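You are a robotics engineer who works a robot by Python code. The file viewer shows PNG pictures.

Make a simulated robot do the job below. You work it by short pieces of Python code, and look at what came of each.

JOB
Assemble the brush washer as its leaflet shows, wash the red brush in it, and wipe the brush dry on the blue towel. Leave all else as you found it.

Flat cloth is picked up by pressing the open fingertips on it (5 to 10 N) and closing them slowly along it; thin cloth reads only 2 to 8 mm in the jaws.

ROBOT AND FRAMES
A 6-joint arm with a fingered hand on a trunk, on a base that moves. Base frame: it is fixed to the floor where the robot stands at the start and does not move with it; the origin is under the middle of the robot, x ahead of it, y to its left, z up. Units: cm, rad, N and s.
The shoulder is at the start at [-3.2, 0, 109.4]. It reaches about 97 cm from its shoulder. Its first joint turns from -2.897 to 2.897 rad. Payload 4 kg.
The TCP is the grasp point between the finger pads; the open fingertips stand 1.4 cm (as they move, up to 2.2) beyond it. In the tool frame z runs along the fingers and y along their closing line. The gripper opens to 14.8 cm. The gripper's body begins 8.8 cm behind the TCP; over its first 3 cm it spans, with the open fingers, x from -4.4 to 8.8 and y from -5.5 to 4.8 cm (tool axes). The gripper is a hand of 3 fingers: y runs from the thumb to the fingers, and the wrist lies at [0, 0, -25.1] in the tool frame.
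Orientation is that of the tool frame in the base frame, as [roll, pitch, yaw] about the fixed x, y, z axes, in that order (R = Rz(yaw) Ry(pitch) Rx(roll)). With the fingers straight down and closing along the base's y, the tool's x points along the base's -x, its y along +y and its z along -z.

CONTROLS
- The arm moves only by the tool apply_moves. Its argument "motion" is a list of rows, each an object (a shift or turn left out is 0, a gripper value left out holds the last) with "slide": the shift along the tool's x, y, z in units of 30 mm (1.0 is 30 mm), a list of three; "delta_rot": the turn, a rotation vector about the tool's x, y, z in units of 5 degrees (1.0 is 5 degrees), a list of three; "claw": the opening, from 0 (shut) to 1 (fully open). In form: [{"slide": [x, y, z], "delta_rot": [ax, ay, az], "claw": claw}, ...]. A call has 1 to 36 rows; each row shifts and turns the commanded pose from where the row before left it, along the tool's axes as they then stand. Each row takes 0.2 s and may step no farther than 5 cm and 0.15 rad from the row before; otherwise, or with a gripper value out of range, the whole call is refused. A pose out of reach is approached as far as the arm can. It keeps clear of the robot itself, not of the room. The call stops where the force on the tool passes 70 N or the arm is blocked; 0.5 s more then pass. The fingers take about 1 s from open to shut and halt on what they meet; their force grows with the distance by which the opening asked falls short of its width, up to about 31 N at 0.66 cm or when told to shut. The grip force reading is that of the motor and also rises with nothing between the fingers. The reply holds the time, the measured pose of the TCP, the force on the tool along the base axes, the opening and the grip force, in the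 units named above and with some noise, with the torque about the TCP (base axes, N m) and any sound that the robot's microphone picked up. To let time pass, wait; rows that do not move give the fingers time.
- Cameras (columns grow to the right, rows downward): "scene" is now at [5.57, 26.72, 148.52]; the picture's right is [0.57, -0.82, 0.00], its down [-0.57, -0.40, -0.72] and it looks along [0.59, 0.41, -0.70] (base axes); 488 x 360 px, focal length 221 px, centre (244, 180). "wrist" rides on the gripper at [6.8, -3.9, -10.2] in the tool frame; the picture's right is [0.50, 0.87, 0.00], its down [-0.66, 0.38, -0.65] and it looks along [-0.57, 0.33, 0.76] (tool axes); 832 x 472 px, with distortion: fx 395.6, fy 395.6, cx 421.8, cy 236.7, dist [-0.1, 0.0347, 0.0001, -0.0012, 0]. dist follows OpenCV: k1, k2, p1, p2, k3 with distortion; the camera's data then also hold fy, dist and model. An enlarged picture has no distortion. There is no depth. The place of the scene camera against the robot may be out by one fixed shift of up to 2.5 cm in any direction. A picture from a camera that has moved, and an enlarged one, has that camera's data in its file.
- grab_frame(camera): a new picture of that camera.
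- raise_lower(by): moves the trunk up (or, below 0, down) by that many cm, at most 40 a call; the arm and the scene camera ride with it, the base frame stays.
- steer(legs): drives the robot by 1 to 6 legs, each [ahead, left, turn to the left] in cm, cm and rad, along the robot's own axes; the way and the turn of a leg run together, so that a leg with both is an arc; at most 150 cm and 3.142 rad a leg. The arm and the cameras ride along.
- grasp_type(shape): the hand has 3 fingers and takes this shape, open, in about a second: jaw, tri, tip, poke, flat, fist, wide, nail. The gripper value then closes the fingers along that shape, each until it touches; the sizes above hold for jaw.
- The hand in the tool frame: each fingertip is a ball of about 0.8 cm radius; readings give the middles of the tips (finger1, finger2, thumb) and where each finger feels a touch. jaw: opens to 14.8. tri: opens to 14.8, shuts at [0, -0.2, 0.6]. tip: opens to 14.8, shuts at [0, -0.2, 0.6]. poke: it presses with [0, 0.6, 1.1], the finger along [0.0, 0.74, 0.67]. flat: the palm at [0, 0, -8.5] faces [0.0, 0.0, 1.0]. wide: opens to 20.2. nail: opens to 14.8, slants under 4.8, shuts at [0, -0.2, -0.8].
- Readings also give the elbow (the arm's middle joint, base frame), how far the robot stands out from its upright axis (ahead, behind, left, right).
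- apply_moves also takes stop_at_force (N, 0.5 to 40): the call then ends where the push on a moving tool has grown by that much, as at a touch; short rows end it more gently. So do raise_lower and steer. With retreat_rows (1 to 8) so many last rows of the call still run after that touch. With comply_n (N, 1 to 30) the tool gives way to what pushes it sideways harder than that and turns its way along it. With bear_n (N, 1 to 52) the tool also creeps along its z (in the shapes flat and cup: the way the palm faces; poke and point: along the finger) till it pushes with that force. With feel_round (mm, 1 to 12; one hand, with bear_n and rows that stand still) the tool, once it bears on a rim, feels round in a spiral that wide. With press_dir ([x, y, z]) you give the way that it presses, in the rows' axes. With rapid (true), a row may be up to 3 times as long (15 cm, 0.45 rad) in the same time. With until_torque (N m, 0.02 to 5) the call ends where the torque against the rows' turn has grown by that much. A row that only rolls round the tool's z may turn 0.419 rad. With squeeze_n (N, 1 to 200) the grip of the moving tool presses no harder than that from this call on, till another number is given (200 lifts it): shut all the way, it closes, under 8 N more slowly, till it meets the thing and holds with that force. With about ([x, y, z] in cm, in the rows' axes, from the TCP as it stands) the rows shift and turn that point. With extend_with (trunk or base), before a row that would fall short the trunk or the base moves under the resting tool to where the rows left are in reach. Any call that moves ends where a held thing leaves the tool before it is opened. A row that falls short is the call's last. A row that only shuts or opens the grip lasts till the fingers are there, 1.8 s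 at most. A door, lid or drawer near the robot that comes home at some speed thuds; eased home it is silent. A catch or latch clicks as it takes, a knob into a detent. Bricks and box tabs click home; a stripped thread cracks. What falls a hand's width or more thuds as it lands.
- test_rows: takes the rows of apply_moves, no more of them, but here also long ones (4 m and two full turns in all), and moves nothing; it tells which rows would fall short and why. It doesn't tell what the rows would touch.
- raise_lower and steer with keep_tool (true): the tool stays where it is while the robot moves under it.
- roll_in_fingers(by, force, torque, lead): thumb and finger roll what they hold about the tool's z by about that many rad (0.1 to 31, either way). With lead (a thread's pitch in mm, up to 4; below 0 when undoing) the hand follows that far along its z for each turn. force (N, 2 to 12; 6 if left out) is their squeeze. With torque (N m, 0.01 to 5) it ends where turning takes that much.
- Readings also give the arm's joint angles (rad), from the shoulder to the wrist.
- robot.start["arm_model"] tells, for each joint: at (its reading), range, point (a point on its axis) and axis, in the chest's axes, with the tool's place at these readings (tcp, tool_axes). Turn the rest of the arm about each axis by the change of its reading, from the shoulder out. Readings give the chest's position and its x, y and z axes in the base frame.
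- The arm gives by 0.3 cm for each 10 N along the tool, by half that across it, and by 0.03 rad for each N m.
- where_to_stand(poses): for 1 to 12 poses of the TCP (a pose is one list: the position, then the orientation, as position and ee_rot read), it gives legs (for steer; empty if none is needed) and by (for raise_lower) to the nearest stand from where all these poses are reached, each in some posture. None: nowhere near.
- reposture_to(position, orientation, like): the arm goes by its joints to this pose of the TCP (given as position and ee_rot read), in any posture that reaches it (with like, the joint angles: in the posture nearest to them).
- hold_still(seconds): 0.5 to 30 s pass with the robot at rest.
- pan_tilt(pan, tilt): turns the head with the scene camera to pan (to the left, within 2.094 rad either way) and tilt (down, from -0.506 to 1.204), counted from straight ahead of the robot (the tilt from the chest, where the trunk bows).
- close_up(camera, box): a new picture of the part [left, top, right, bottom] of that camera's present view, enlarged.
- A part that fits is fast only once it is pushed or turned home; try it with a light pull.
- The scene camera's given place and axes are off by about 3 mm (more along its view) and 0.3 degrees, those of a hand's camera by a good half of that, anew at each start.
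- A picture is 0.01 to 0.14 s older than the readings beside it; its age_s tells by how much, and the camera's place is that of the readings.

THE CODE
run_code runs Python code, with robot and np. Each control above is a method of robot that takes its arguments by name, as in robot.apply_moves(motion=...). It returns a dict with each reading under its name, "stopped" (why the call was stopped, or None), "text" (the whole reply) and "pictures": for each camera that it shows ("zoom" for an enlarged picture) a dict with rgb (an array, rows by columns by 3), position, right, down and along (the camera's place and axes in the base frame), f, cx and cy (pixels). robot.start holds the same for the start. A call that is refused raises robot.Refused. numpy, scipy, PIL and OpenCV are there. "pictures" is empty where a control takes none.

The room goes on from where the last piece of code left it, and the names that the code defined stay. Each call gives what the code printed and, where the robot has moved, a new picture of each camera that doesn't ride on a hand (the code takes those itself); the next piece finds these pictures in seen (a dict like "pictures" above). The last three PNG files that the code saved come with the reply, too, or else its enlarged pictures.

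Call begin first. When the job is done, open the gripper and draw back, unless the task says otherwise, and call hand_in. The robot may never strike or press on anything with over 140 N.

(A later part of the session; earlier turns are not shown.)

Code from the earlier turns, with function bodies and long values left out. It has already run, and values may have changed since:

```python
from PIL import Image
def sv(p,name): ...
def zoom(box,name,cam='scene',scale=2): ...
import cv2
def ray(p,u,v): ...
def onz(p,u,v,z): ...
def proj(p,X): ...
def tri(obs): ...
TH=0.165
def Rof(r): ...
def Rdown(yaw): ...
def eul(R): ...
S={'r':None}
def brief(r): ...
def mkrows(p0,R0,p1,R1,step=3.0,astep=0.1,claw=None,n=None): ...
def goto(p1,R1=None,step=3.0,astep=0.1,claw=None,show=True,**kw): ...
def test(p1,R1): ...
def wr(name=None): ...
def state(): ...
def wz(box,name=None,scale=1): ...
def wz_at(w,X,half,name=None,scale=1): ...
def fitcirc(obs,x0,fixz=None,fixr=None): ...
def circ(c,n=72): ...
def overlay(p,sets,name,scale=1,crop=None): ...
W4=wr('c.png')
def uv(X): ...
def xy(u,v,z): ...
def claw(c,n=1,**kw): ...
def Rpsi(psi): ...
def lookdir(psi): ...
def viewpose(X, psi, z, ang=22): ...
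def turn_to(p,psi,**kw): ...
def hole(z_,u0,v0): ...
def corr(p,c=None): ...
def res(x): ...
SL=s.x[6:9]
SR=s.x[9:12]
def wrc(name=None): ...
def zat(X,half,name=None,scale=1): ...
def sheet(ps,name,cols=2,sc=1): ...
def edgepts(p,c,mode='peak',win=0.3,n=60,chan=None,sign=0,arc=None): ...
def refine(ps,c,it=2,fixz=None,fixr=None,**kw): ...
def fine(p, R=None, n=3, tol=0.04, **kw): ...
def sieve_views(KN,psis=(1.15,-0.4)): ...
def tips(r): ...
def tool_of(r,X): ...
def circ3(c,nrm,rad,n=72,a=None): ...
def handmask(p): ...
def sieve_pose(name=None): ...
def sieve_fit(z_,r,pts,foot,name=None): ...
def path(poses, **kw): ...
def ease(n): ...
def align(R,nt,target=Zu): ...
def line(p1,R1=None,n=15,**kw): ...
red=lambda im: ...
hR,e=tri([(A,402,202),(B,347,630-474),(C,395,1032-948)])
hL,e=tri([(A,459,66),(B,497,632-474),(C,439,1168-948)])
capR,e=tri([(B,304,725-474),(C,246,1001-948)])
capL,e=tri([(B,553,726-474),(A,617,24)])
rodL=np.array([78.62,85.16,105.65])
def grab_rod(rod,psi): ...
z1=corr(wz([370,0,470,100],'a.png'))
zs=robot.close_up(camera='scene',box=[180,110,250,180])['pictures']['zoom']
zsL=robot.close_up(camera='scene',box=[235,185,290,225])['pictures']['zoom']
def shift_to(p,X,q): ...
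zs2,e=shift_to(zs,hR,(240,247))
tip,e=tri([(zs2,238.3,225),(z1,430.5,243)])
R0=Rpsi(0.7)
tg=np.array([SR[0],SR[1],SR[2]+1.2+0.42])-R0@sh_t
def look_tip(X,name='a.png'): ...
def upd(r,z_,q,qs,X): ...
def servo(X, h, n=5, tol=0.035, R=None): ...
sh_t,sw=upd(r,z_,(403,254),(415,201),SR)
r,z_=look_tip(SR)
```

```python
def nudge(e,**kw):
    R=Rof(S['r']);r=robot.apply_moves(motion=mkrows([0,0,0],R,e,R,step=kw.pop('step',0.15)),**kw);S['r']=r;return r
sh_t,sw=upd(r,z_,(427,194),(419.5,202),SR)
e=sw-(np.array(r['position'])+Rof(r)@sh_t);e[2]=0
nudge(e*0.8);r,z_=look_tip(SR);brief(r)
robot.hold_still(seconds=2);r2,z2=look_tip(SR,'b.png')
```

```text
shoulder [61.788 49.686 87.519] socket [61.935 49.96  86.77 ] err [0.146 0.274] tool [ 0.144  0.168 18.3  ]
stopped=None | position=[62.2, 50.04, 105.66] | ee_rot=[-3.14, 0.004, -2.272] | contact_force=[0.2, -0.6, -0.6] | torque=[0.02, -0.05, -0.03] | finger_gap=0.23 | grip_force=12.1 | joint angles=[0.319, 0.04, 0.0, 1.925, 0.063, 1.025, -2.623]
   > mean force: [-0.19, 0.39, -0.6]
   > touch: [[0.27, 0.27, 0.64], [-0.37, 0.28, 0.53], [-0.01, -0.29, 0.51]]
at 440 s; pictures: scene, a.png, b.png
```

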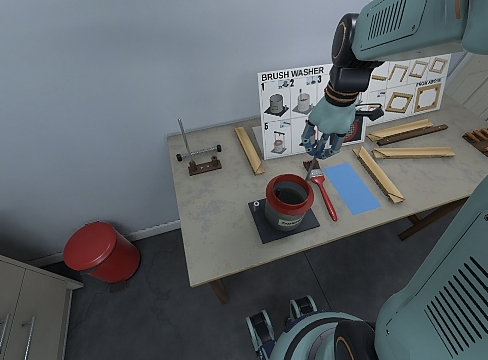

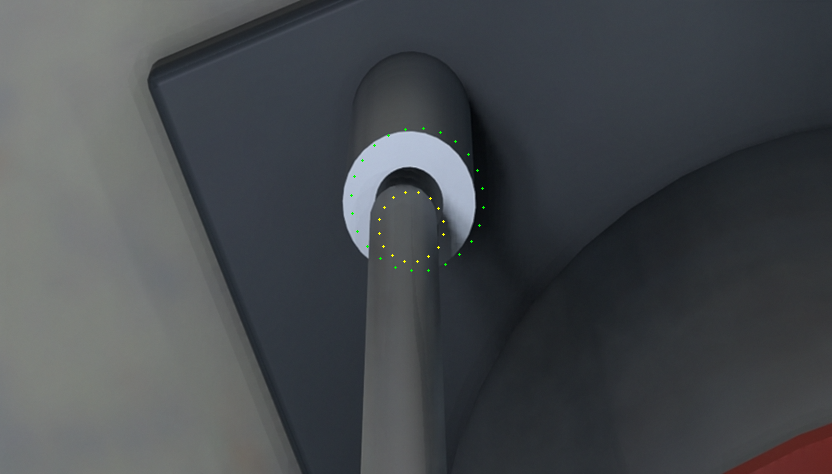

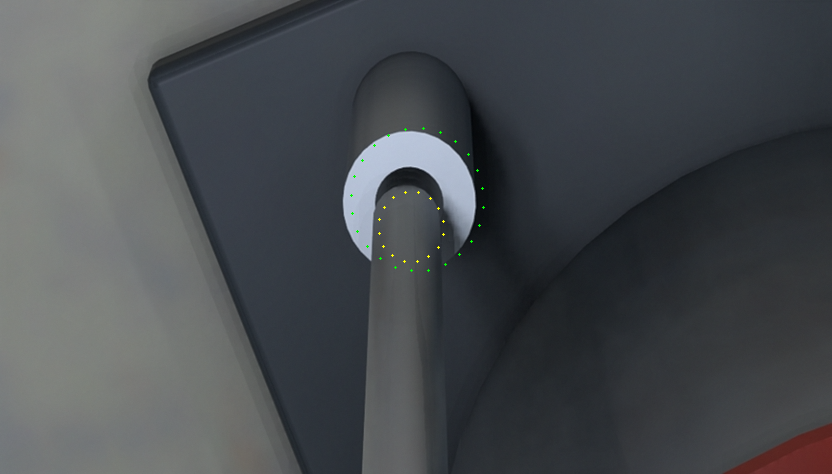

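```python
r=nudge([0,0,-1.2],step=0.1,stop_at_force=3);brief(r)
r,z_=look_tip(SR);brief(r)
```

```text
stopped=None | position=[62.1, 50.05, 104.46] | ee_rot=[-3.14, 0.004, -2.272] | contact_force=[0.4, -0.2, -0.4] | torque=[0.0, -0.01, 0.0] | finger_gap=0.28 | grip_force=11.6 | joint angles=[0.316, 0.056, 0.0, 1.944, 0.063, 0.991, -2.621]
   > touch: [[0.35, 0.34, 0.52], [-0.36, 0.28, 0.61], [-0.02, -0.28, 0.56]]
   > joints allow a turn about the tool's z of: [5.585, -0.349]
stopped=None | position=[62.1, 50.05, 104.47] | ee_rot=[-3.14, 0.004, -2.272] | contact_force=[0.0, 0.8, -0.3] | torque=[-0.03, -0.02, -0.01] | finger_gap=0.19 | grip_force=12.3 | joint angles=[0.316, 0.056, 0.0, 1.944, 0.063, 0.991, -2.621]
   > mean force: [0.18, 0.1, -0.92]
   > touch: [[0.28, 0.32, 0.63], [-0.39, 0.15, 0.55], [-0.03, -0.34, 0.55]]
at 443 s; pictures: scene, a.png
```

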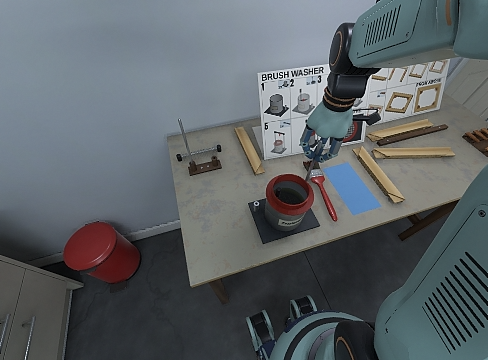

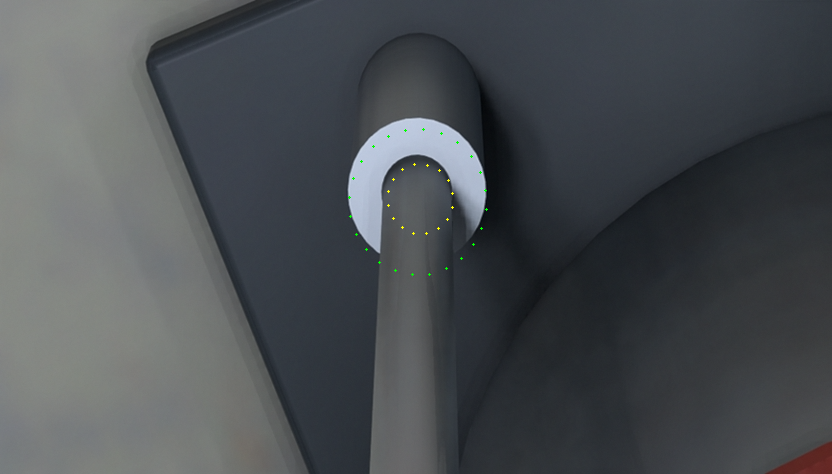

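```python
r=nudge([-0.08,-0.06,-0.6],step=0.15,stop_at_force=5);brief(r)
r=nudge([0,0,-3.6],step=0.15,stop_at_force=6);brief(r)
r=state();brief(r);z2=corr(wz([300,0,540,380],'b.png'))
```

```text
stopped=None | position=[62.1, 49.95, 104.01] | ee_rot=[-3.14, 0.004, -2.272] | contact_force=[0.1, -0.3, -0.8] | torque=[0.0, 0.0, -0.01] | finger_gap=0.19 | grip_force=12.1 | joint angles=[0.318, 0.063, 0.0, 1.951, 0.065, 0.977, -2.625]
   > touch: [[0.29, 0.31, 0.62], [-0.36, 0.28, 0.55], [0.02, -0.29, 0.63]]
   > joints allow a turn about the tool's z of: [5.585, -0.349]
stopped=stopped in row 20: the force on the tool changed by as much as was asked; the commanded pose now lies on the row's line, as far along as the tool got | position=[62.05, 49.87, 101.24] | ee_rot=[-3.14, 0.004, -2.272] | contact_force=[0.0, 0.2, 0.8] | torque=[0.02, 0.0, 0.02] | finger_gap=0.24 | grip_force=12.4 | joint angles=[0.316, 0.098, 0.0, 1.991, 0.068, 0.901, -2.63]
   > touch: [[0.34, 0.29, 0.55], [-0.43, 0.23, 0.58], [0.02, -0.29, 0.68]]
   > joints allow a turn about the tool's z of: [5.585, -0.349]
   > stopped in row 20: the force on the tool changed by as much as was asked; the commanded pose now lies on the row's line, as far along as the tool got
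stopped=None | position=[62.06, 49.87, 101.24] | ee_rot=[-3.14, 0.004, -2.272] | contact_force=[0.2, 0.1, 1.7] | torque=[0.03, 0.02, -0.01] | finger_gap=0.23 | grip_force=11.9 | joint angles=[0.316, 0.098, 0.0, 1.991, 0.068, 0.901, -2.63]
   > mean force: [0.02, -0.43, 0.88]
   > touch: [[0.29, 0.3, 0.59], [-0.35, 0.23, 0.55], [0.01, -0.31, 0.58]]
at 450 s; pictures: scene, b.png
```

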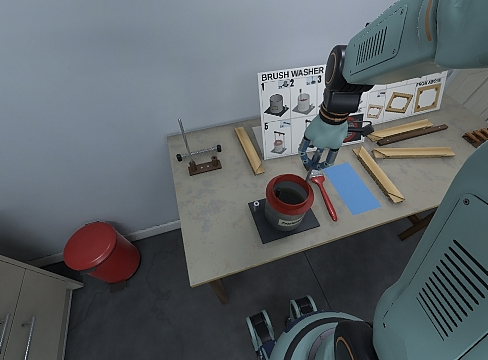

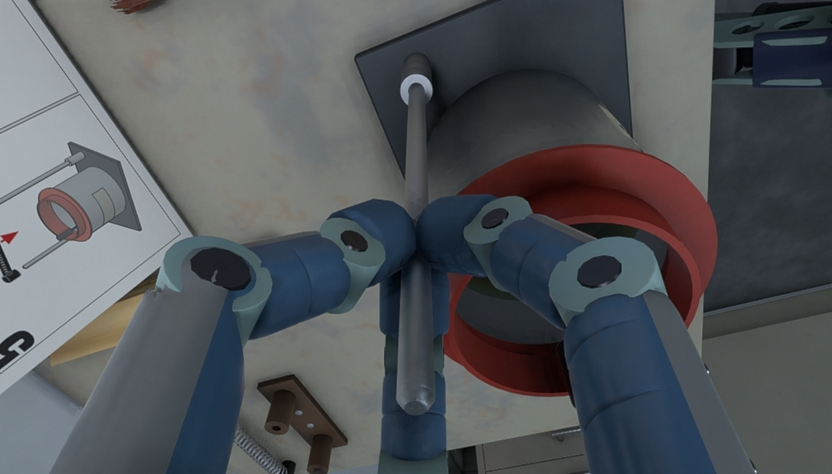

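```python
r=nudge([0,0,-0.6],step=0.06,stop_at_force=10);brief(r)
def let_go_rod():
    r=robot.apply_moves(motion=[{'claw':c} for c in [0.05,0.1,0.15,0.2,0.2]]);S['r']=r;brief(r)
    p=np.array(r['position']);p[2]=110.5;return goto(p,step=1.0,stop_at_force=3,show=False)
r=let_go_rod();print(r['stopped'],r['position'])
z_=corr(wz([300,0,540,380],'b.png'))
turn_to([70,66,111],0.0)
r=grab_rod(rodL,0.0)
z_=corr(wz([300,0,540,380]));overlay(z_,[[rodL,hL]],'a.png')
```

```text
stopped=stopped in row 10: the force on the tool changed by as much as was asked; the commanded pose now lies on the row's line, as far along as the tool got | position=[61.94, 50.0, 101.27] | ee_rot=[-3.14, 0.004, -2.272] | contact_force=[0.5, -0.5, 3.6] | torque=[-0.03, -0.02, 0.0] | finger_gap=0.26 | grip_force=12.2 | joint angles=[0.314, 0.096, 0.0, 1.993, 0.068, 0.901, -2.628]
   > touch: [[0.33, 0.38, 0.56], [-0.37, 0.35, 0.63], [-0.02, -0.31, 0.62]]
   > joints allow a turn about the tool's z of: [5.585, -0.349]
   > stopped in row 10: the force on the tool changed by as much as was asked; the commanded pose now lies on the row's line, as far along as the tool got
stopped=None | position=[61.95, 50.05, 101.07] | ee_rot=[-3.14, 0.004, -2.272] | contact_force=[0.3, 0.0, -0.7] | torque=[0.0, 0.0, 0.01] | finger_gap=2.84 | grip_force=0.0 | joint angles=[0.314, 0.098, 0.0, 1.995, 0.068, 0.897, -2.628]
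   > mean force: [-0.01, -0.06, 0.8]
   > joints allow a turn about the tool's z of: [5.585, -0.349]
None [62.04, 49.97, 110.58]
stopped=None | position=[78.62, 85.17, 101.44] | ee_rot=[3.141, -0.002, -2.979] | contact_force=[0.2, -0.4, -0.6] | torque=[-0.02, 0.01, 0.02] | finger_gap=2.85 | grip_force=0.2 | joint angles=[-0.323, 0.737, 0.0, 0.899, -0.051, 1.358, -1.237]
   > mean force: [-0.11, 0.3, -0.13]
at 475 s; pictures: scene, b.png, a.png
```

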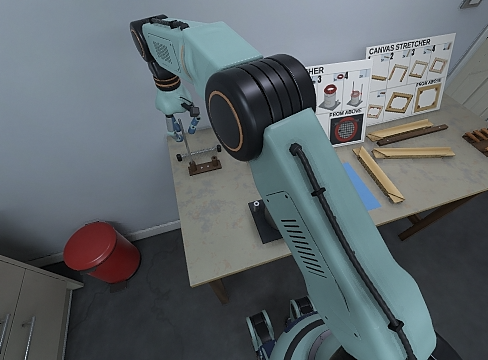

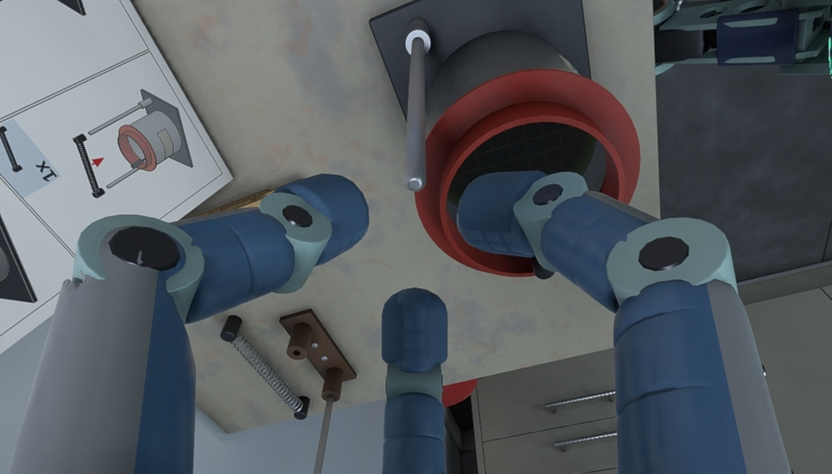

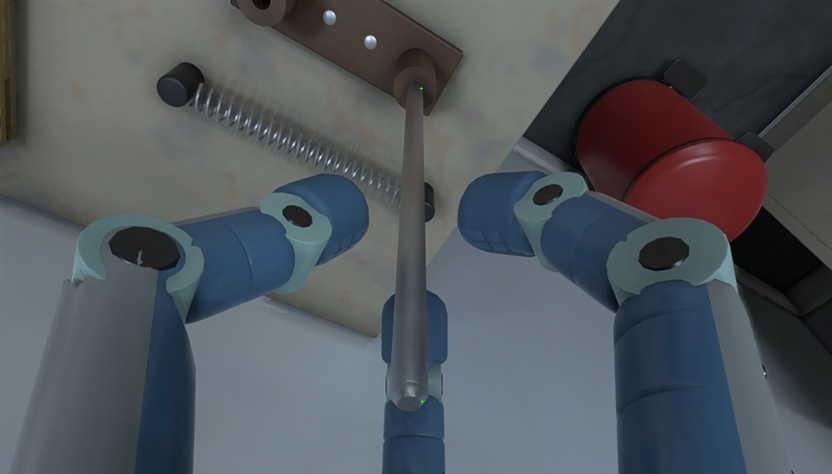

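```python
r=robot.apply_moves(motion=[{'claw':0.0}]*3,squeeze_n=5);tips(r)
r=robot.apply_moves(motion=[{'claw':0.0}]*4,squeeze_n=12);tips(r)
r=state();p=np.array(r['position']);R0=Rof(r);print(p)
r=goto(p+[0,0,6.6],R0,step=0.3,stop_at_force=5);tips(r)
if not r['stopped']:
    sh_t=np.array([0.05,0.15,18.35])
    line([70,77,108],Rpsi(-0.8),12)
    line([61,70,108],Rpsi(-1.7),12);S['psi']=-1.7
    R0=Rpsi(-1.7);tg=np.array([SL[0],SL[1],SL[2]+1.0+0.42])-R0@sh_t
    line(tg,R0,10);robot.hold_still(seconds=2)
    r,z_=look_tip(SL);brief(r)
    zsL=robot.close_up(camera='scene',box=[235,175,290,215])['pictures']['zoom'];sv(zsL,'b.png')
```

```text
tips [[0.88, 0.53, 0.56], [-0.75, 0.51, 0.62], [-0.01, -1.04, 0.58]] gap 0.45 F 5.5 ['touch: [[0.54, 0.15, 0.54], [-0.28, 0.2, 0.57], [0.09, -0.35, 0.59]]']
   tips [[0.93, 0.48, 0.52], [-0.74, 0.47, 0.55], [0.03, -0.9, 0.49]] gap 0.43 F 12.0 ['touch: [[0.37, 0.21, 0.47], [-0.33, 0.22, 0.65], [0.06, -0.43, 0.48]]']
[ 78.62  85.17 101.41]
stopped=None | position=[78.68, 85.21, 107.96] | ee_rot=[3.141, -0.002, -2.979] | contact_force=[0.0, 0.4, -0.9] | torque=[0.01, -0.01, -0.02] | finger_gap=0.43 | grip_force=12.0 | joint angles=[-0.33, 0.731, 0.0, 0.719, -0.051, 1.543, -1.241]
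   > touch: [[0.56, 0.23, 0.51], [-0.25, 0.17, 0.6], [0.11, -0.43, 0.42]]
   > joints allow a turn about the tool's z of: [4.189, -1.745]
   tips [[0.93, 0.48, 0.52], [-0.74, 0.47, 0.55], [0.03, -0.9, 0.49]] gap 0.43 F 12.0 ['touch: [[0.56, 0.23, 0.51], [-0.25, 0.17, 0.6], [0.11, -0.43, 0.42]]']
stopped=None | position=[59.07, 65.3, 106.68] | ee_rot=[3.14, 0.0, 1.605] | contact_force=[0.5, 0.0, -0.1] | torque=[0.02, 0.01, 0.0] | finger_gap=0.43 | grip_force=11.9 | joint angles=[-0.098, -0.023, 0.0, 1.97, -0.019, 1.037, 0.236]
   > mean force: [0.03, -0.08, -1.17]
   > touch: [[0.48, 0.17, 0.5], [-0.33, 0.2, 0.48], [0.07, -0.4, 0.49]]
at 495 s; pictures: scene, a.png, b.png
```

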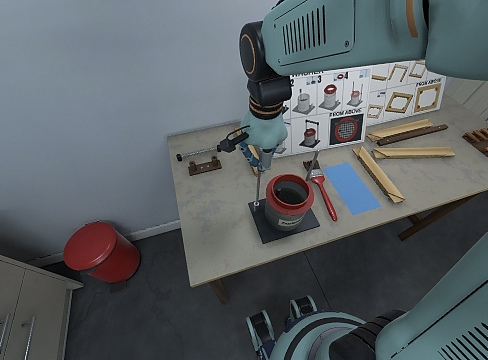

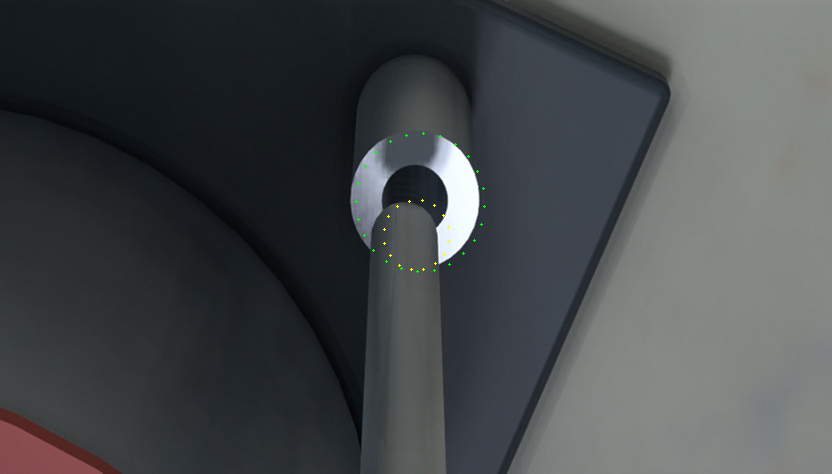

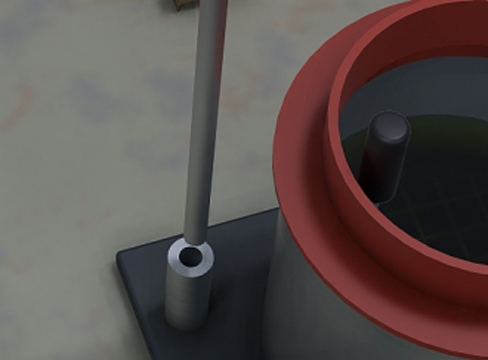

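```python
sh_t,sw=upd(r,z_,(404.5,236),(415,199.5),SL)
e=sw-(np.array(r['position'])+Rof(r)@sh_t);e[2]=-0.8
nudge(e,stop_at_force=3);robot.hold_still(seconds=1.5);r,z_=look_tip(SL);brief(r)
zsL=robot.close_up(camera='scene',box=[235,175,290,215])['pictures']['zoom'];sv(zsL,'b.png')
```

```text
shoulder [59.126 65.285 88.38 ] socket [59.243 65.345 86.786] err [0.117 0.06 ] tool [-0.017  0.027 18.3  ]
stopped=None | position=[59.27, 65.37, 105.83] | ee_rot=[3.14, 0.0, 1.605] | contact_force=[-0.1, 0.2, -0.7] | torque=[0.02, -0.03, 0.03] | finger_gap=0.48 | grip_force=11.7 | joint angles=[-0.098, -0.01, 0.0, 1.979, -0.019, 1.014, 0.236]
   > mean force: [0.13, 0.06, -0.7]
   > touch: [[0.52, 0.07, 0.52], [-0.17, 0.07, 0.56], [0.04, -0.38, 0.5]]
at 499 s; pictures: scene, a.png, b.png
```

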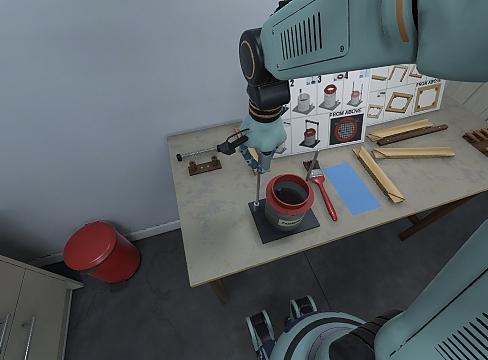

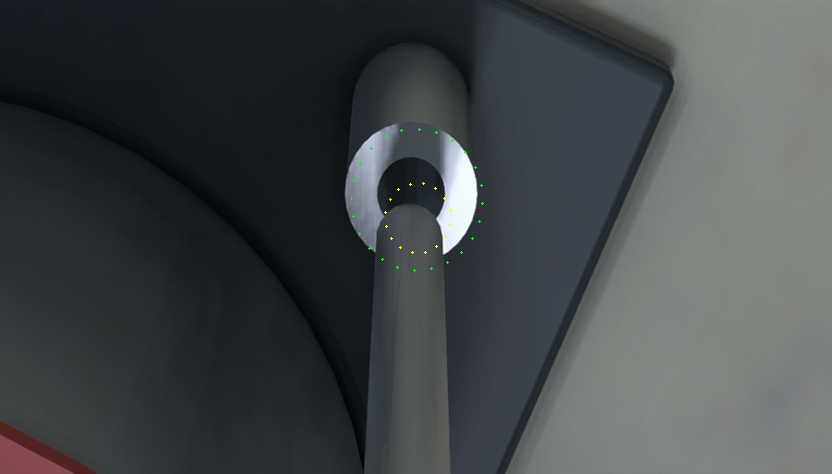

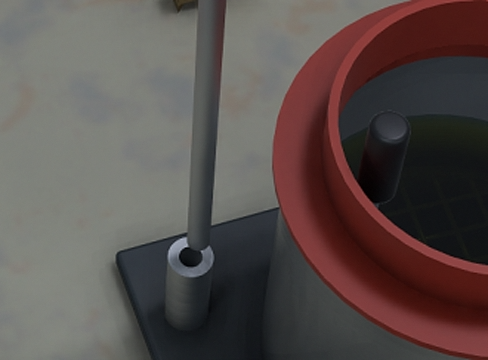

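```python
def watch(n,dt=0.5,box=(385,20,455,60)):
    ims=[]
    for i in range(n):
        robot.hold_still(seconds=dt);z=wz(list(box));a=np.asarray(z['rgb']).astype('uint8');ims.append(cv2.resize(a[:,216:616],(200,237)))
    return ims
u,v=proj(wrc(),SL)[0];box=(int(u-69),max(0,int(v-32)),int(u+69),max(0,int(v-32))+78)
ims=watch(6,0.6,box);robot.hold_still(seconds=8);ims+=watch(6,0.6,box)
Image.fromarray(np.vstack([np.hstack(ims[:6]),np.hstack(ims[6:])])).save('b.png')
r,z_=look_tip(SL)
```

```text
at 515 s; pictures: scene, b.png, a.png
```

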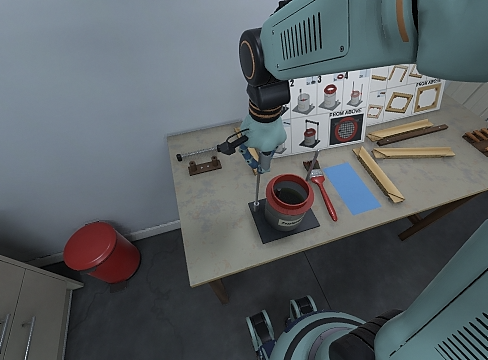

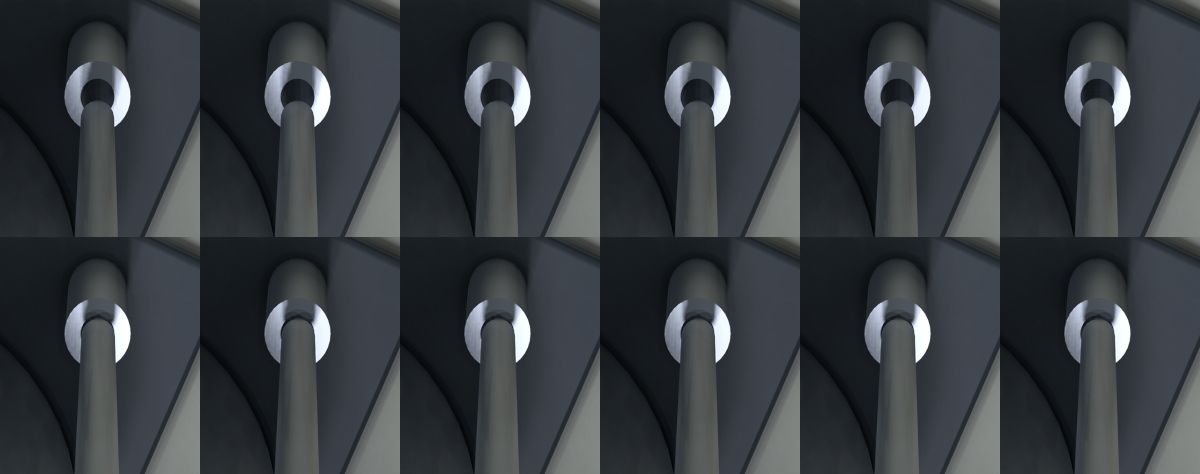

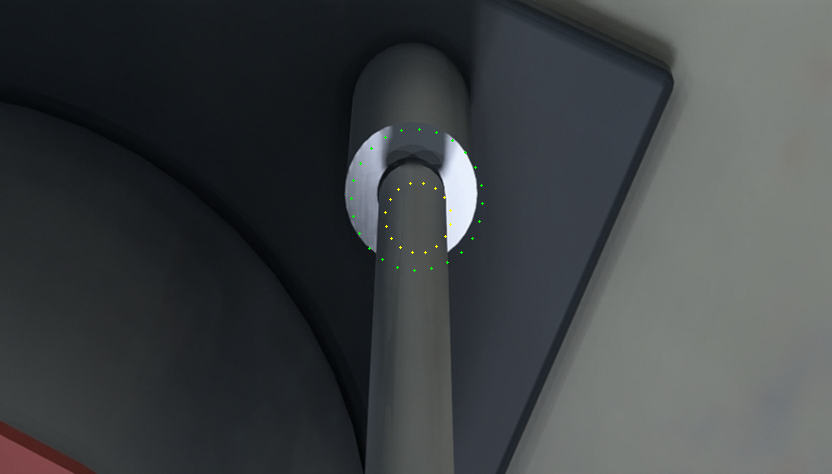

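```python
brief(r);tips(r)
zsL=robot.close_up(camera='scene',box=[235,175,290,215])['pictures']['zoom'];sv(zsL,'b.png')
z2=corr(wz([300,0,540,380],'a.png'))
```

```text
stopped=None | position=[59.27, 65.37, 105.83] | ee_rot=[3.14, 0.0, 1.605] | contact_force=[0.5, 0.3, 0.0] | torque=[0.02, -0.01, -0.03] | finger_gap=0.44 | grip_force=11.7 | joint angles=[-0.098, -0.01, 0.0, 1.979, -0.019, 1.014, 0.236]
   > mean force: [-0.12, -0.16, -0.94]
   > touch: [[0.51, 0.19, 0.49], [-0.26, 0.07, 0.6], [0.12, -0.32, 0.47]]
   tips [[0.9, 0.5, 0.51], [-0.66, 0.42, 0.61], [0.03, -0.9, 0.49]] gap 0.44 F 11.7 ['touch: [[0.51, 0.19, 0.49], [-0.26, 0.07, 0.6], [0.12, -0.32, 0.47]]']
at 515 s; pictures: b.png, a.png
```

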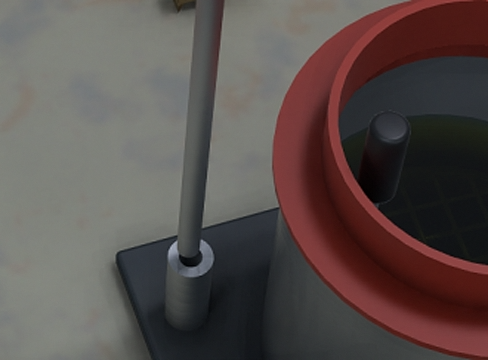

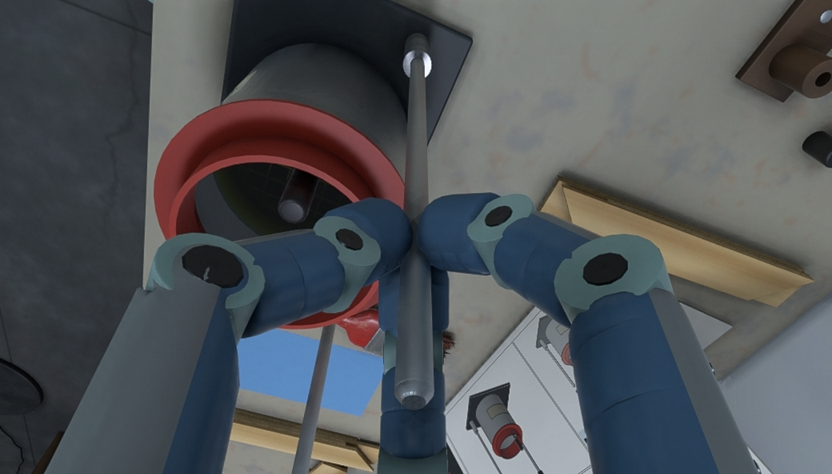

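```python
e=lookdir(-1.7)*0.06;e[2]=-0.2
nudge(e,stop_at_force=3)
r=nudge([0,0,-1.2],step=0.12,stop_at_force=3);brief(r)
r,z_=look_tip(SL);brief(r)
zsL=robot.close_up(camera='scene',box=[235,175,290,215])['pictures']['zoom'];sv(zsL,'b.png')
```

```text
stopped=None | position=[59.26, 65.26, 104.46] | ee_rot=[3.14, 0.0, 1.605] | contact_force=[0.1, 0.0, -1.1] | torque=[-0.01, 0.04, -0.02] | finger_gap=0.44 | grip_force=11.4 | joint angles=[-0.094, 0.007, 0.0, 2.004, -0.019, 0.974, 0.234]
   > touch: [[0.48, 0.2, 0.43], [-0.35, 0.15, 0.56], [0.08, -0.41, 0.55]]
   > joints allow a turn about the tool's z of: [2.793, -3.142]
stopped=None | position=[59.26, 65.26, 104.46] | ee_rot=[3.14, 0.0, 1.605] | contact_force=[-0.1, 0.5, -0.9] | torque=[0.0, 0.0, 0.01] | finger_gap=0.44 | grip_force=11.5 | joint angles=[-0.094, 0.007, 0.0, 2.004, -0.019, 0.974, 0.234]
   > mean force: [0.46, -0.23, -0.5]
   > touch: [[0.48, 0.24, 0.49], [-0.27, 0.09, 0.52], [0.08, -0.4, 0.51]]
at 518 s; pictures: scene, a.png, b.png
```

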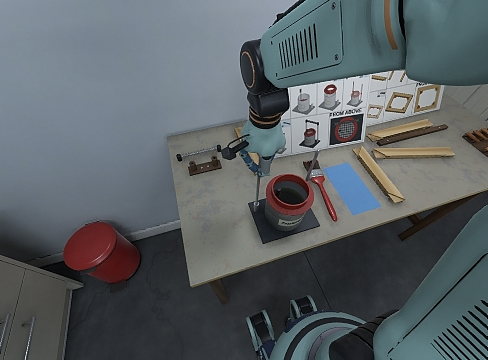

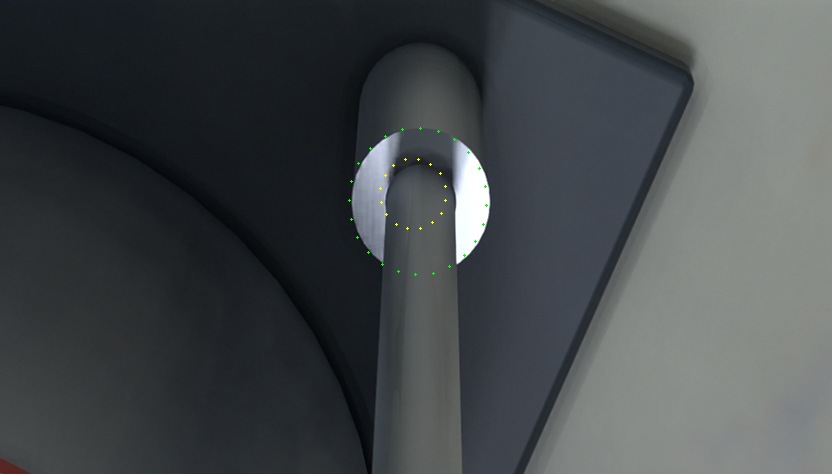

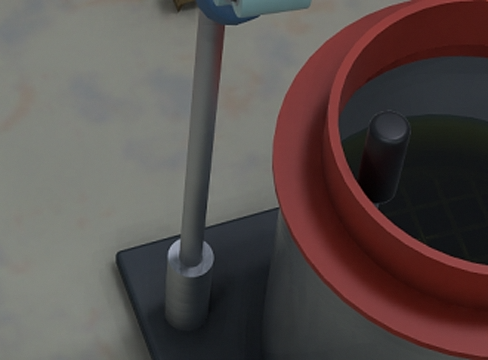

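```python
r=nudge([0.03,0.06,-3.9],step=0.15,stop_at_force=6);brief(r)
r=nudge([0,0,-0.6],step=0.06,stop_at_force=9);brief(r)
r=let_go_rod();print(r['stopped'],r['position'])
claw(1,3)
M=(SL+SR)/2;M[2]=105.6;RDV=[]
for psi,ang,z in [(-1.0,45,113),(-0.5,45,113),(0.1,45,113)]:
    p=viewpose(M,psi,z,ang)
    turn_to(p,psi);state();RDV.append(corr(wz([160,60,680,355])))
sheet(RDV,'a.png',1)
```

```text
stopped=stopped in row 26: the force on the tool changed by as much as was asked; the commanded pose now lies on the row's line, as far along as the tool got | position=[59.36, 65.28, 101.4] | ee_rot=[3.14, 0.0, 1.605] | contact_force=[-0.4, -0.1, 1.5] | torque=[0.02, 0.0, 0.0] | finger_gap=0.4 | grip_force=12.4 | joint angles=[-0.093, 0.051, 0.0, 2.049, -0.019, 0.883, 0.232]
   > touch: [[0.49, 0.14, 0.63], [-0.12, 0.11, 0.51], [0.17, -0.42, 0.46]]
   > joints allow a turn about the tool's z of: [2.793, -3.142]
   > stopped in row 26: the force on the tool changed by as much as was asked; the commanded pose now lies on the row's line, as far along as the tool got
stopped=stopped in row 9: the force on the tool changed by as much as was asked; the commanded pose now lies on the row's line, as far along as the tool got | position=[59.4, 65.39, 101.12] | ee_rot=[3.14, 0.0, 1.605] | contact_force=[-0.6, -0.8, 2.6] | torque=[0.02, -0.02, -0.01] | finger_gap=0.47 | grip_force=12.0 | joint angles=[-0.094, 0.052, 0.0, 2.047, -0.019, 0.883, 0.234]
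   > touch: [[0.58, 0.21, 0.5], [-0.28, 0.13, 0.5], [0.06, -0.44, 0.52]]
   > joints allow a turn about the tool's z of: [2.793, -3.142]
   > stopped in row 9: the force on the tool changed by as much as was asked; the commanded pose now lies on the row's line, as far along as the tool got
stopped=None | position=[59.39, 65.48, 101.22] | ee_rot=[3.14, 0.0, 1.605] | contact_force=[0.8, 0.8, 0.7] | torque=[0.0, 0.01, 0.03] | finger_gap=2.99 | grip_force=0.0 | joint angles=[-0.094, 0.054, 0.0, 2.049, -0.019, 0.881, 0.236]
   > mean force: [0.13, -0.16, 0.59]
   > joints allow a turn about the tool's z of: [2.793, -3.142]
None [59.28, 65.29, 110.45]
at 544 s; pictures: scene, a.png
```

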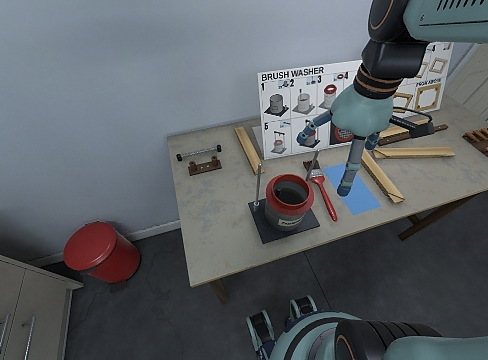

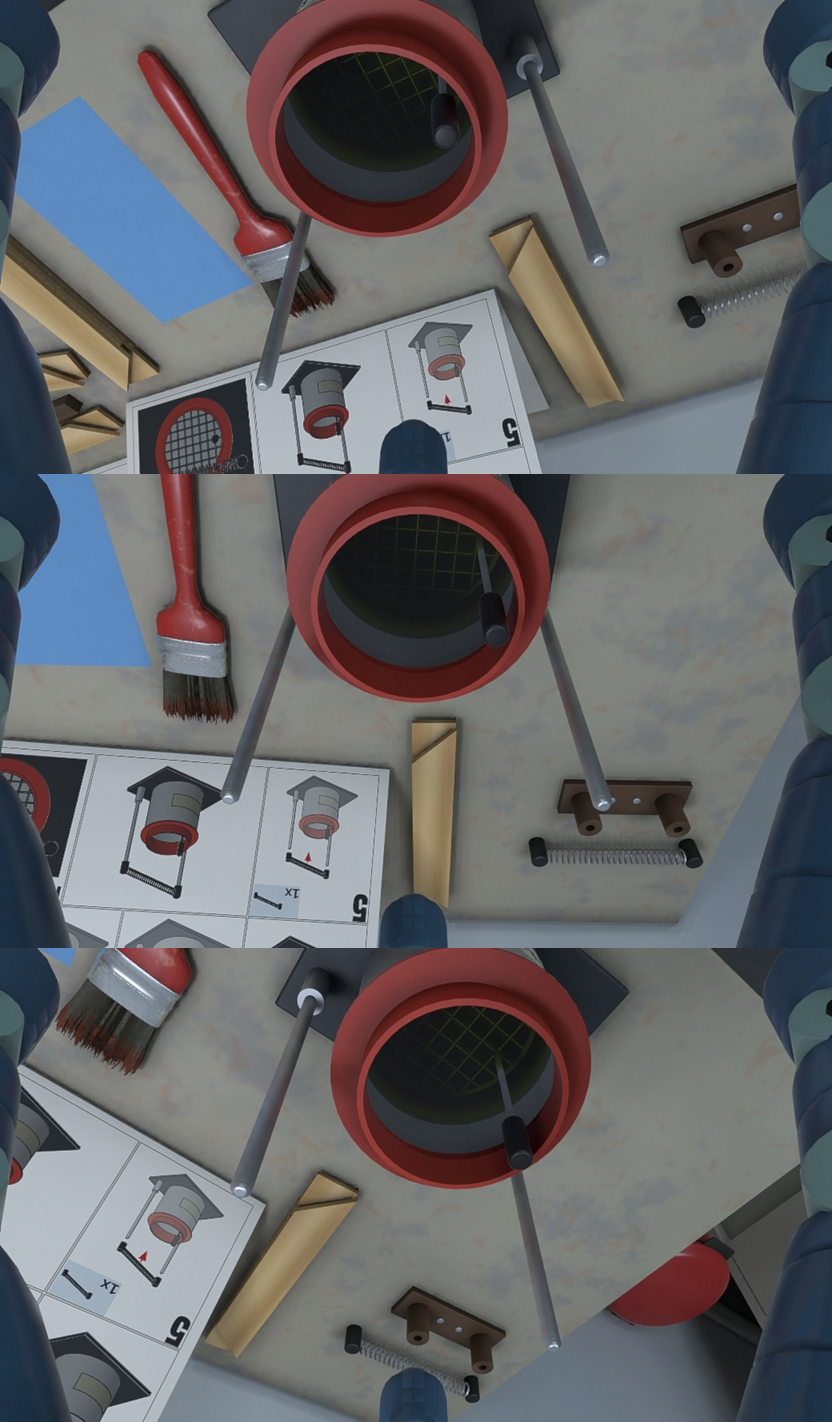

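```python
A,B,C=RDV
TR,e=tri([(A,263,385),(B,229.5,799-474),(C,240.5,1190-948)]);print('TR',TR,e,TR-SR)
TL,e=tri([(A,600,261),(B,603.5,805-474),(C,555,1345-948)]);print('TL',TL,e,TL-SL,np.linalg.norm(TL-TR))
SM=(capR+capL)/2;SPV=[]
turn_to([72,70,113],0.1)
for psi,ang,z in [(1.0,30,97),(-0.5,33,97),(-1.6,30,97)]:
    p=viewpose(SM,psi,z,ang);print(p)
    turn_to(p,psi);state();SPV.append(corr(wz([190,0,650,260])))
sheet(SPV,'a.png',1)
```

```text
TR [ 62.022  49.918 105.616] [0.037 0.076 0.042] [ 0.066 -0.043 18.846]
TL [ 59.172  65.251 105.792] [0.05 0.08 0.08] [-0.148 -0.09  19.007] 15.596614270221533
[86.803 77.625 97.   ]
[79.207 81.686 97.   ]
[82.84  87.304 97.   ]
at 559 s; pictures: scene, a.png
```

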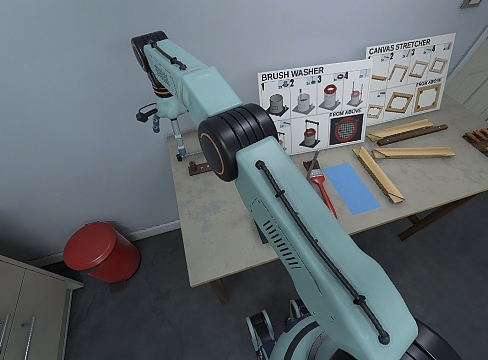

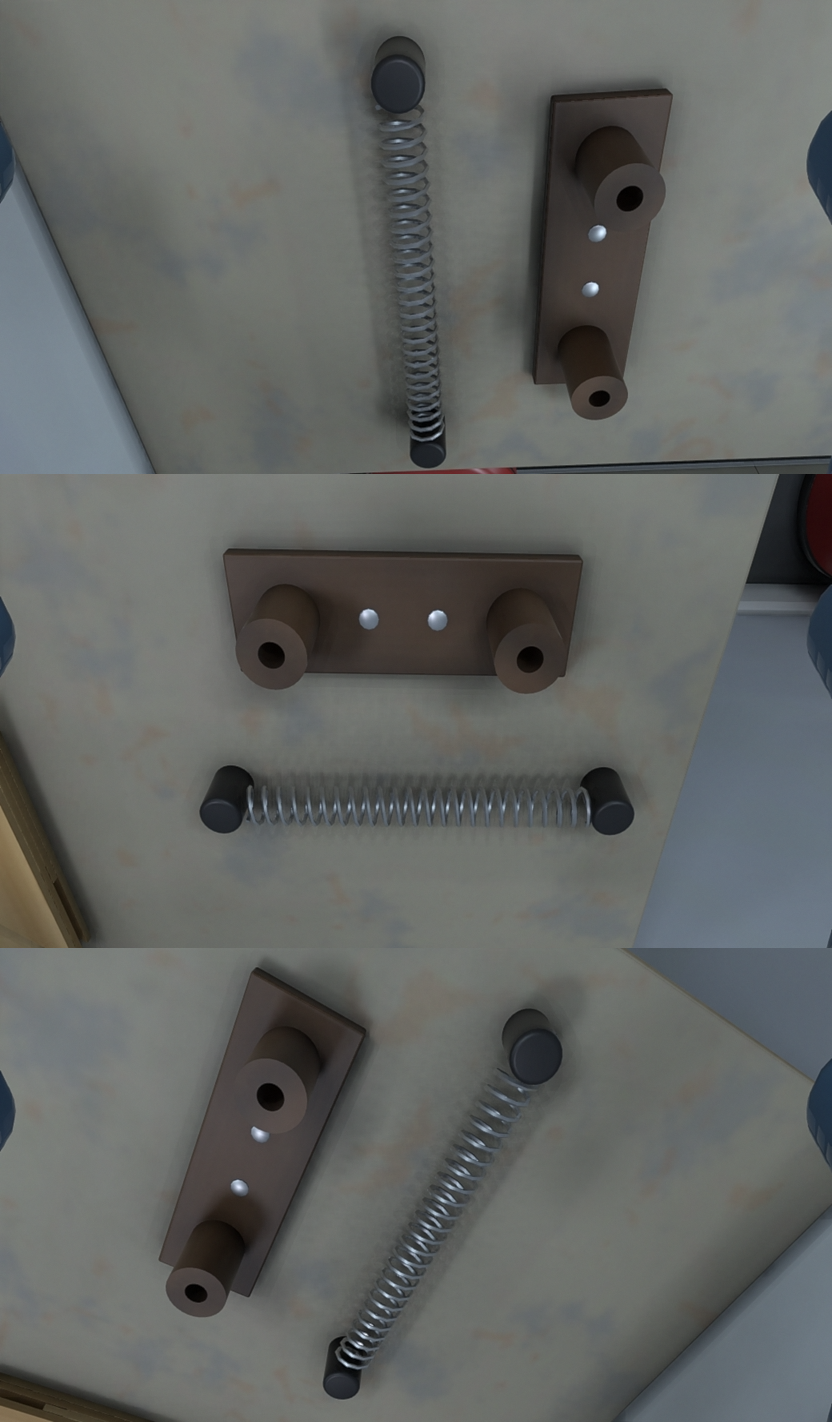

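```python
A,B,C=SPV
capR,e=tri([(A,398,84),(B,222,815-474),(C,341,1383-948)]);print('capR',capR,e)
capL,e=tri([(A,428,453),(B,614,817-474),(C,536,1057-948)]);print('capL',capL,e,np.linalg.norm(capR-capL))
ax=(capL-capR);ax[2]=0;ax/=np.linalg.norm(ax);nx=np.array([ax[1],-ax[0],0]);print(np.arctan2(ax[1],ax[0])-np.pi/2)
def on_plane(p,q,X,n): o,d=ray(p,*q);return o+d*((X-o)@n)/(d@n)
print(on_plane(B,(418,806.5-474),capR,nx),'dia',39*((SM-B['position'])@B['along'])/B['f'])
print('cap bottom',on_plane(B,(231,766-474),capR-nx*0.87,nx))
r=state();print(r['elbow'],r['chest position'],r['trunk travel left (down, up)'])
```

```text
capR [87.568 75.286 84.605] [0.049 0.056 0.034]
capL [84.721 90.551 84.631] [0.099 0.081 0.023] 15.52818630723803
0.1843628984319552
[86.14  82.941 84.028] dia 1.5688125856393378
cap bottom [86.706 75.16  82.347]
[51.66, 71.12, 121.2] [17.02, 54.73, 109.89] [-24.6, 7.1]
at 559 s; pictures: scene
```

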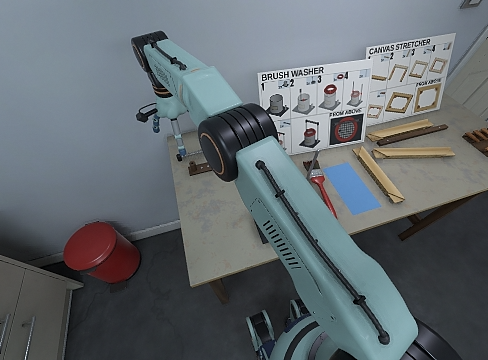

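```python
turn_to([76,84,102],-1.57)
r=robot.raise_lower(by=6.5);print(r['text'])
t=r['time_s']
for leg in [[0,4,0],[0,4,0],[2.5,0,0]]:
    r=robot.steer(legs=[leg]);print(leg,round(r['time_s']-t,2),r['stopped'],uv(r['robot x, y, heading']));t=r['time_s']
print(r['text'])
```

```text
time_s: 562.6
position: [75.93, 84.08, 108.46]
ee_rot: [3.138, 0.0, 1.737]
contact_force: [-0.1, 0.3, 0.7]
torque: [-0.01, -0.04, 0.0]
finger_gap: 14.71
grip_force: 0.0
shape: tri
fingertips: [[7.12, 4.1, 0.59], [-7.06, 3.99, 0.58], [0.03, -8.23, 0.57]]
joint angles: [-0.328, 0.632, 0.0, 1.234, -0.028, 1.199, 0.337]
elbow: [46.4, 68.2, 142.44]
trunk travel left (down, up): [-31.1, 0.6]
robot x, y, heading: [23.14, 55.62, 0.163]
stands out: [62.0, 26.0, 35.1, 26.0]
chest position: [19.08, 55.11, 116.65]
chest axes: [[0.9834, 0.1635, -0.0782], [-0.164, 0.9865, -0.0001], [0.0772, 0.0129, 0.9969]]
head pan, tilt: [-0.3, 0.951]
[0, 4, 0] 1.4 None [31.981 55.075  0.164]
[0, 4, 0] 1.4 None [31.904 59.001  0.165]
[2.5, 0, 0] 2.4 stopped in leg 1: the robot was blocked (the scanner: something stands in the base's way); the commanded pose is now the measured one [33.302 58.93   0.162]
time_s: 567.8
position: [76.27, 92.0, 108.51]
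ee_rot: [3.136, -0.001, 1.735]
contact_force: [0.5, -0.3, 0.6]
torque: [-0.01, 0.02, 0.02]
finger_gap: 14.71
grip_force: 0.1
shape: tri
fingertips: [[7.12, 4.1, 0.59], [-7.06, 3.99, 0.58], [0.03, -8.23, 0.57]]
joint angles: [-0.33, 0.63, 0.0, 1.232, -0.028, 1.199, 0.337]
elbow: [46.56, 75.81, 142.31]
trunk travel left (down, up): [-31.1, 0.6]
robot x, y, heading: [23.17, 63.6, 0.162]
stands out: [62.2, 26.0, 35.1, 26.0]
chest position: [19.33, 63.17, 116.75]
chest axes: [[0.9836, 0.1619, -0.0792], [-0.1624, 0.9867, 0.0], [0.0781, 0.0129, 0.9969]]
head pan, tilt: [-0.3, 0.951]
stops so far: 1
stopped in leg 1: the robot was blocked (the scanner: something stands in the base's way); the commanded pose is now the measured one
at 568 s; pictures: scene
```

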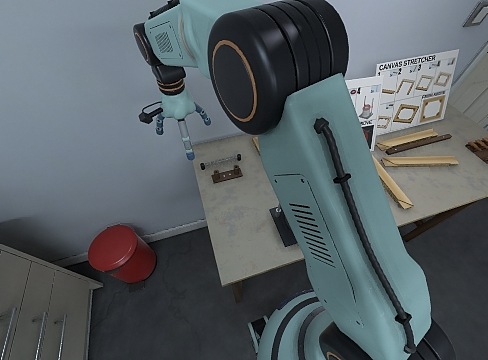

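```python
SM=(capR+capL)/2;SPV=[]
for psi,ang,z in [(-1.55,40,95),(-0.5,52,93),(0.6,40,95)]:
    p=viewpose(SM,psi,z,ang);print(p)
    r=turn_to(p,psi);r=state();print(r['elbow']);w_=wrc();u,v=proj(w_,SM)[0];v=min(max(v,130),340);SPV.append(corr(wz([190,int(v-130),650,int(v+130)])))
sheet(SPV,'a.png',1)
```

```text
[80.002 90.074 95.   ]
[51.71, 76.49, 135.87]
[70.483 79.929 93.   ]
[47.93, 71.83, 142.97]
[83.518 73.861 95.   ]
[53.63, 68.79, 136.93]
at 578 s; pictures: scene, a.png
```

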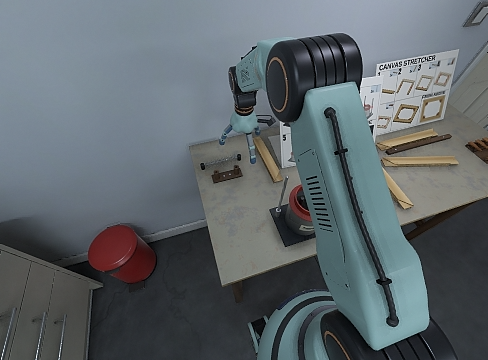

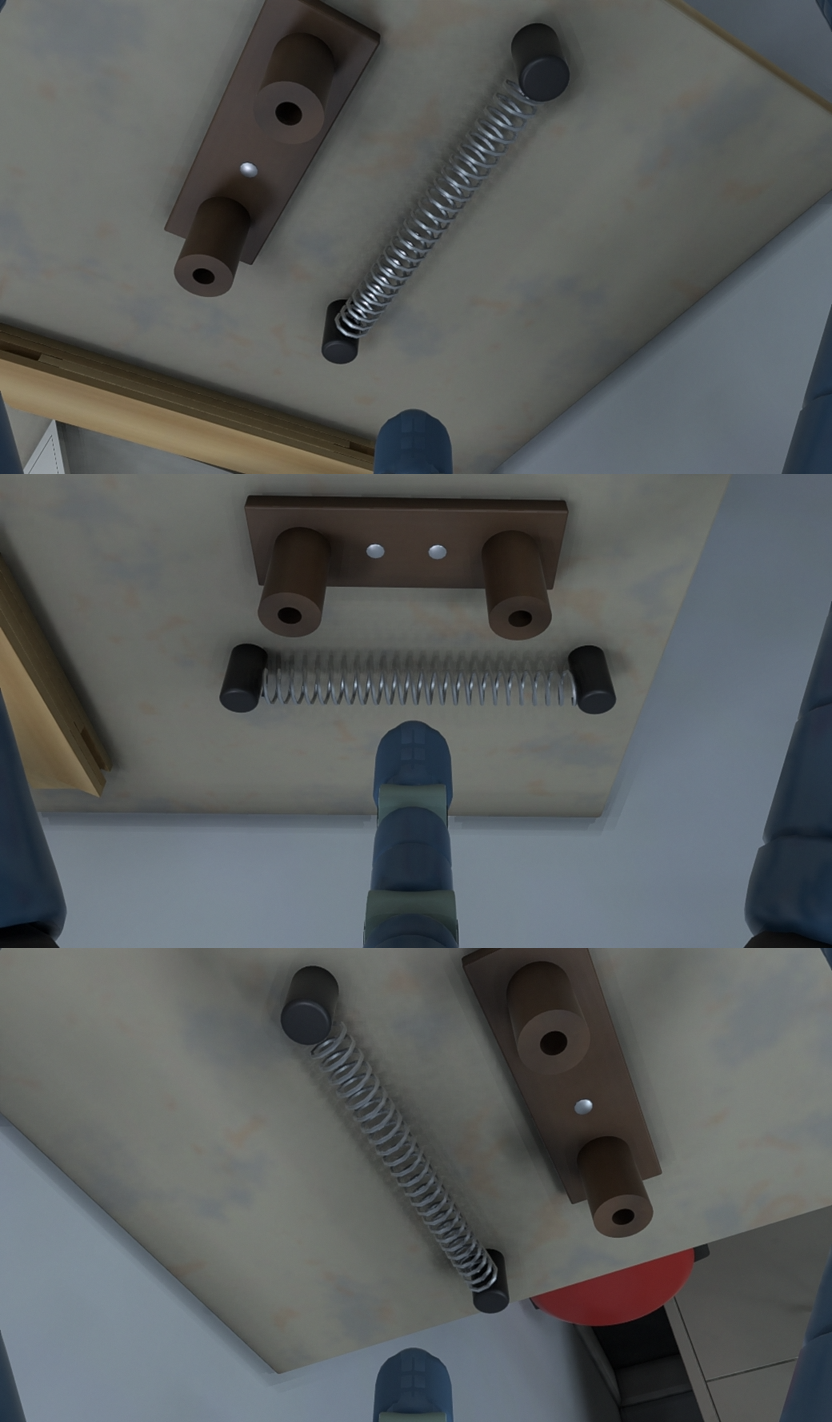

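```python
A,B,C=SPV
capR,e=tri([(A,339.5,350),(B,239,698-474),(C,305.5,1022-948)]);print('capR',capR,e)
capL,e=tri([(A,544,78),(B,596.5,700-474),(C,490.5,1301-948)]);print('capL',capL,e,np.linalg.norm(capR-capL))
ax=(capL-capR);ax[2]=0;ax/=np.linalg.norm(ax);nx=np.array([ax[1],-ax[0],0]);ang=np.arctan2(ax[1],ax[0])-np.pi/2;print(ang)
print(on_plane(B,(418,687-474),capR,nx),'dia',34*((SM-B['position'])@B['along'])/B['f'])
print('cap bottom',on_plane(B,(248,645-474),capR-nx*0.87,nx))
SM=(capR+capL)/2;psiS=ang-TH-np.pi/2;RS=Rpsi(psiS)
claw(0.33,3)
tg=SM+RS@np.array([0,0.5,0])
turn_to([tg[0],tg[1],92],psiS)
r=goto([tg[0],tg[1],86.5],RS,step=1,stop_at_force=3,show=False)
r=fine([tg[0],tg[1],86.0],RS,n=3,tol=0.08);brief(r);print(r['elbow'],tg)
wr('a.png')
```

```text
capR [87.636 75.262 84.396] [0.061 0.096 0.06 ]
capL [84.769 90.65  84.398] [0.03  0.061 0.046] 15.652976622762202
0.1841646326499342
[86.205 82.944 83.631] dia 1.4784288937886827
cap bottom [86.77  75.161 81.943]
stopped=None | position=[86.6, 83.03, 85.98] | ee_rot=[3.14, -0.001, 1.755] | contact_force=[-0.1, 0.1, 0.3] | torque=[0.03, 0.01, -0.02] | finger_gap=4.83 | grip_force=0.0 | joint angles=[-0.129, 1.11, 0.0, 0.962, -0.01, 0.99, 0.113]
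   > mean force: [0.38, 0.24, 0.0]
   > stops so far: 1
[56.74, 74.03, 126.69] [86.694 83.048 84.397]
at 592 s; pictures: scene, a.png
```

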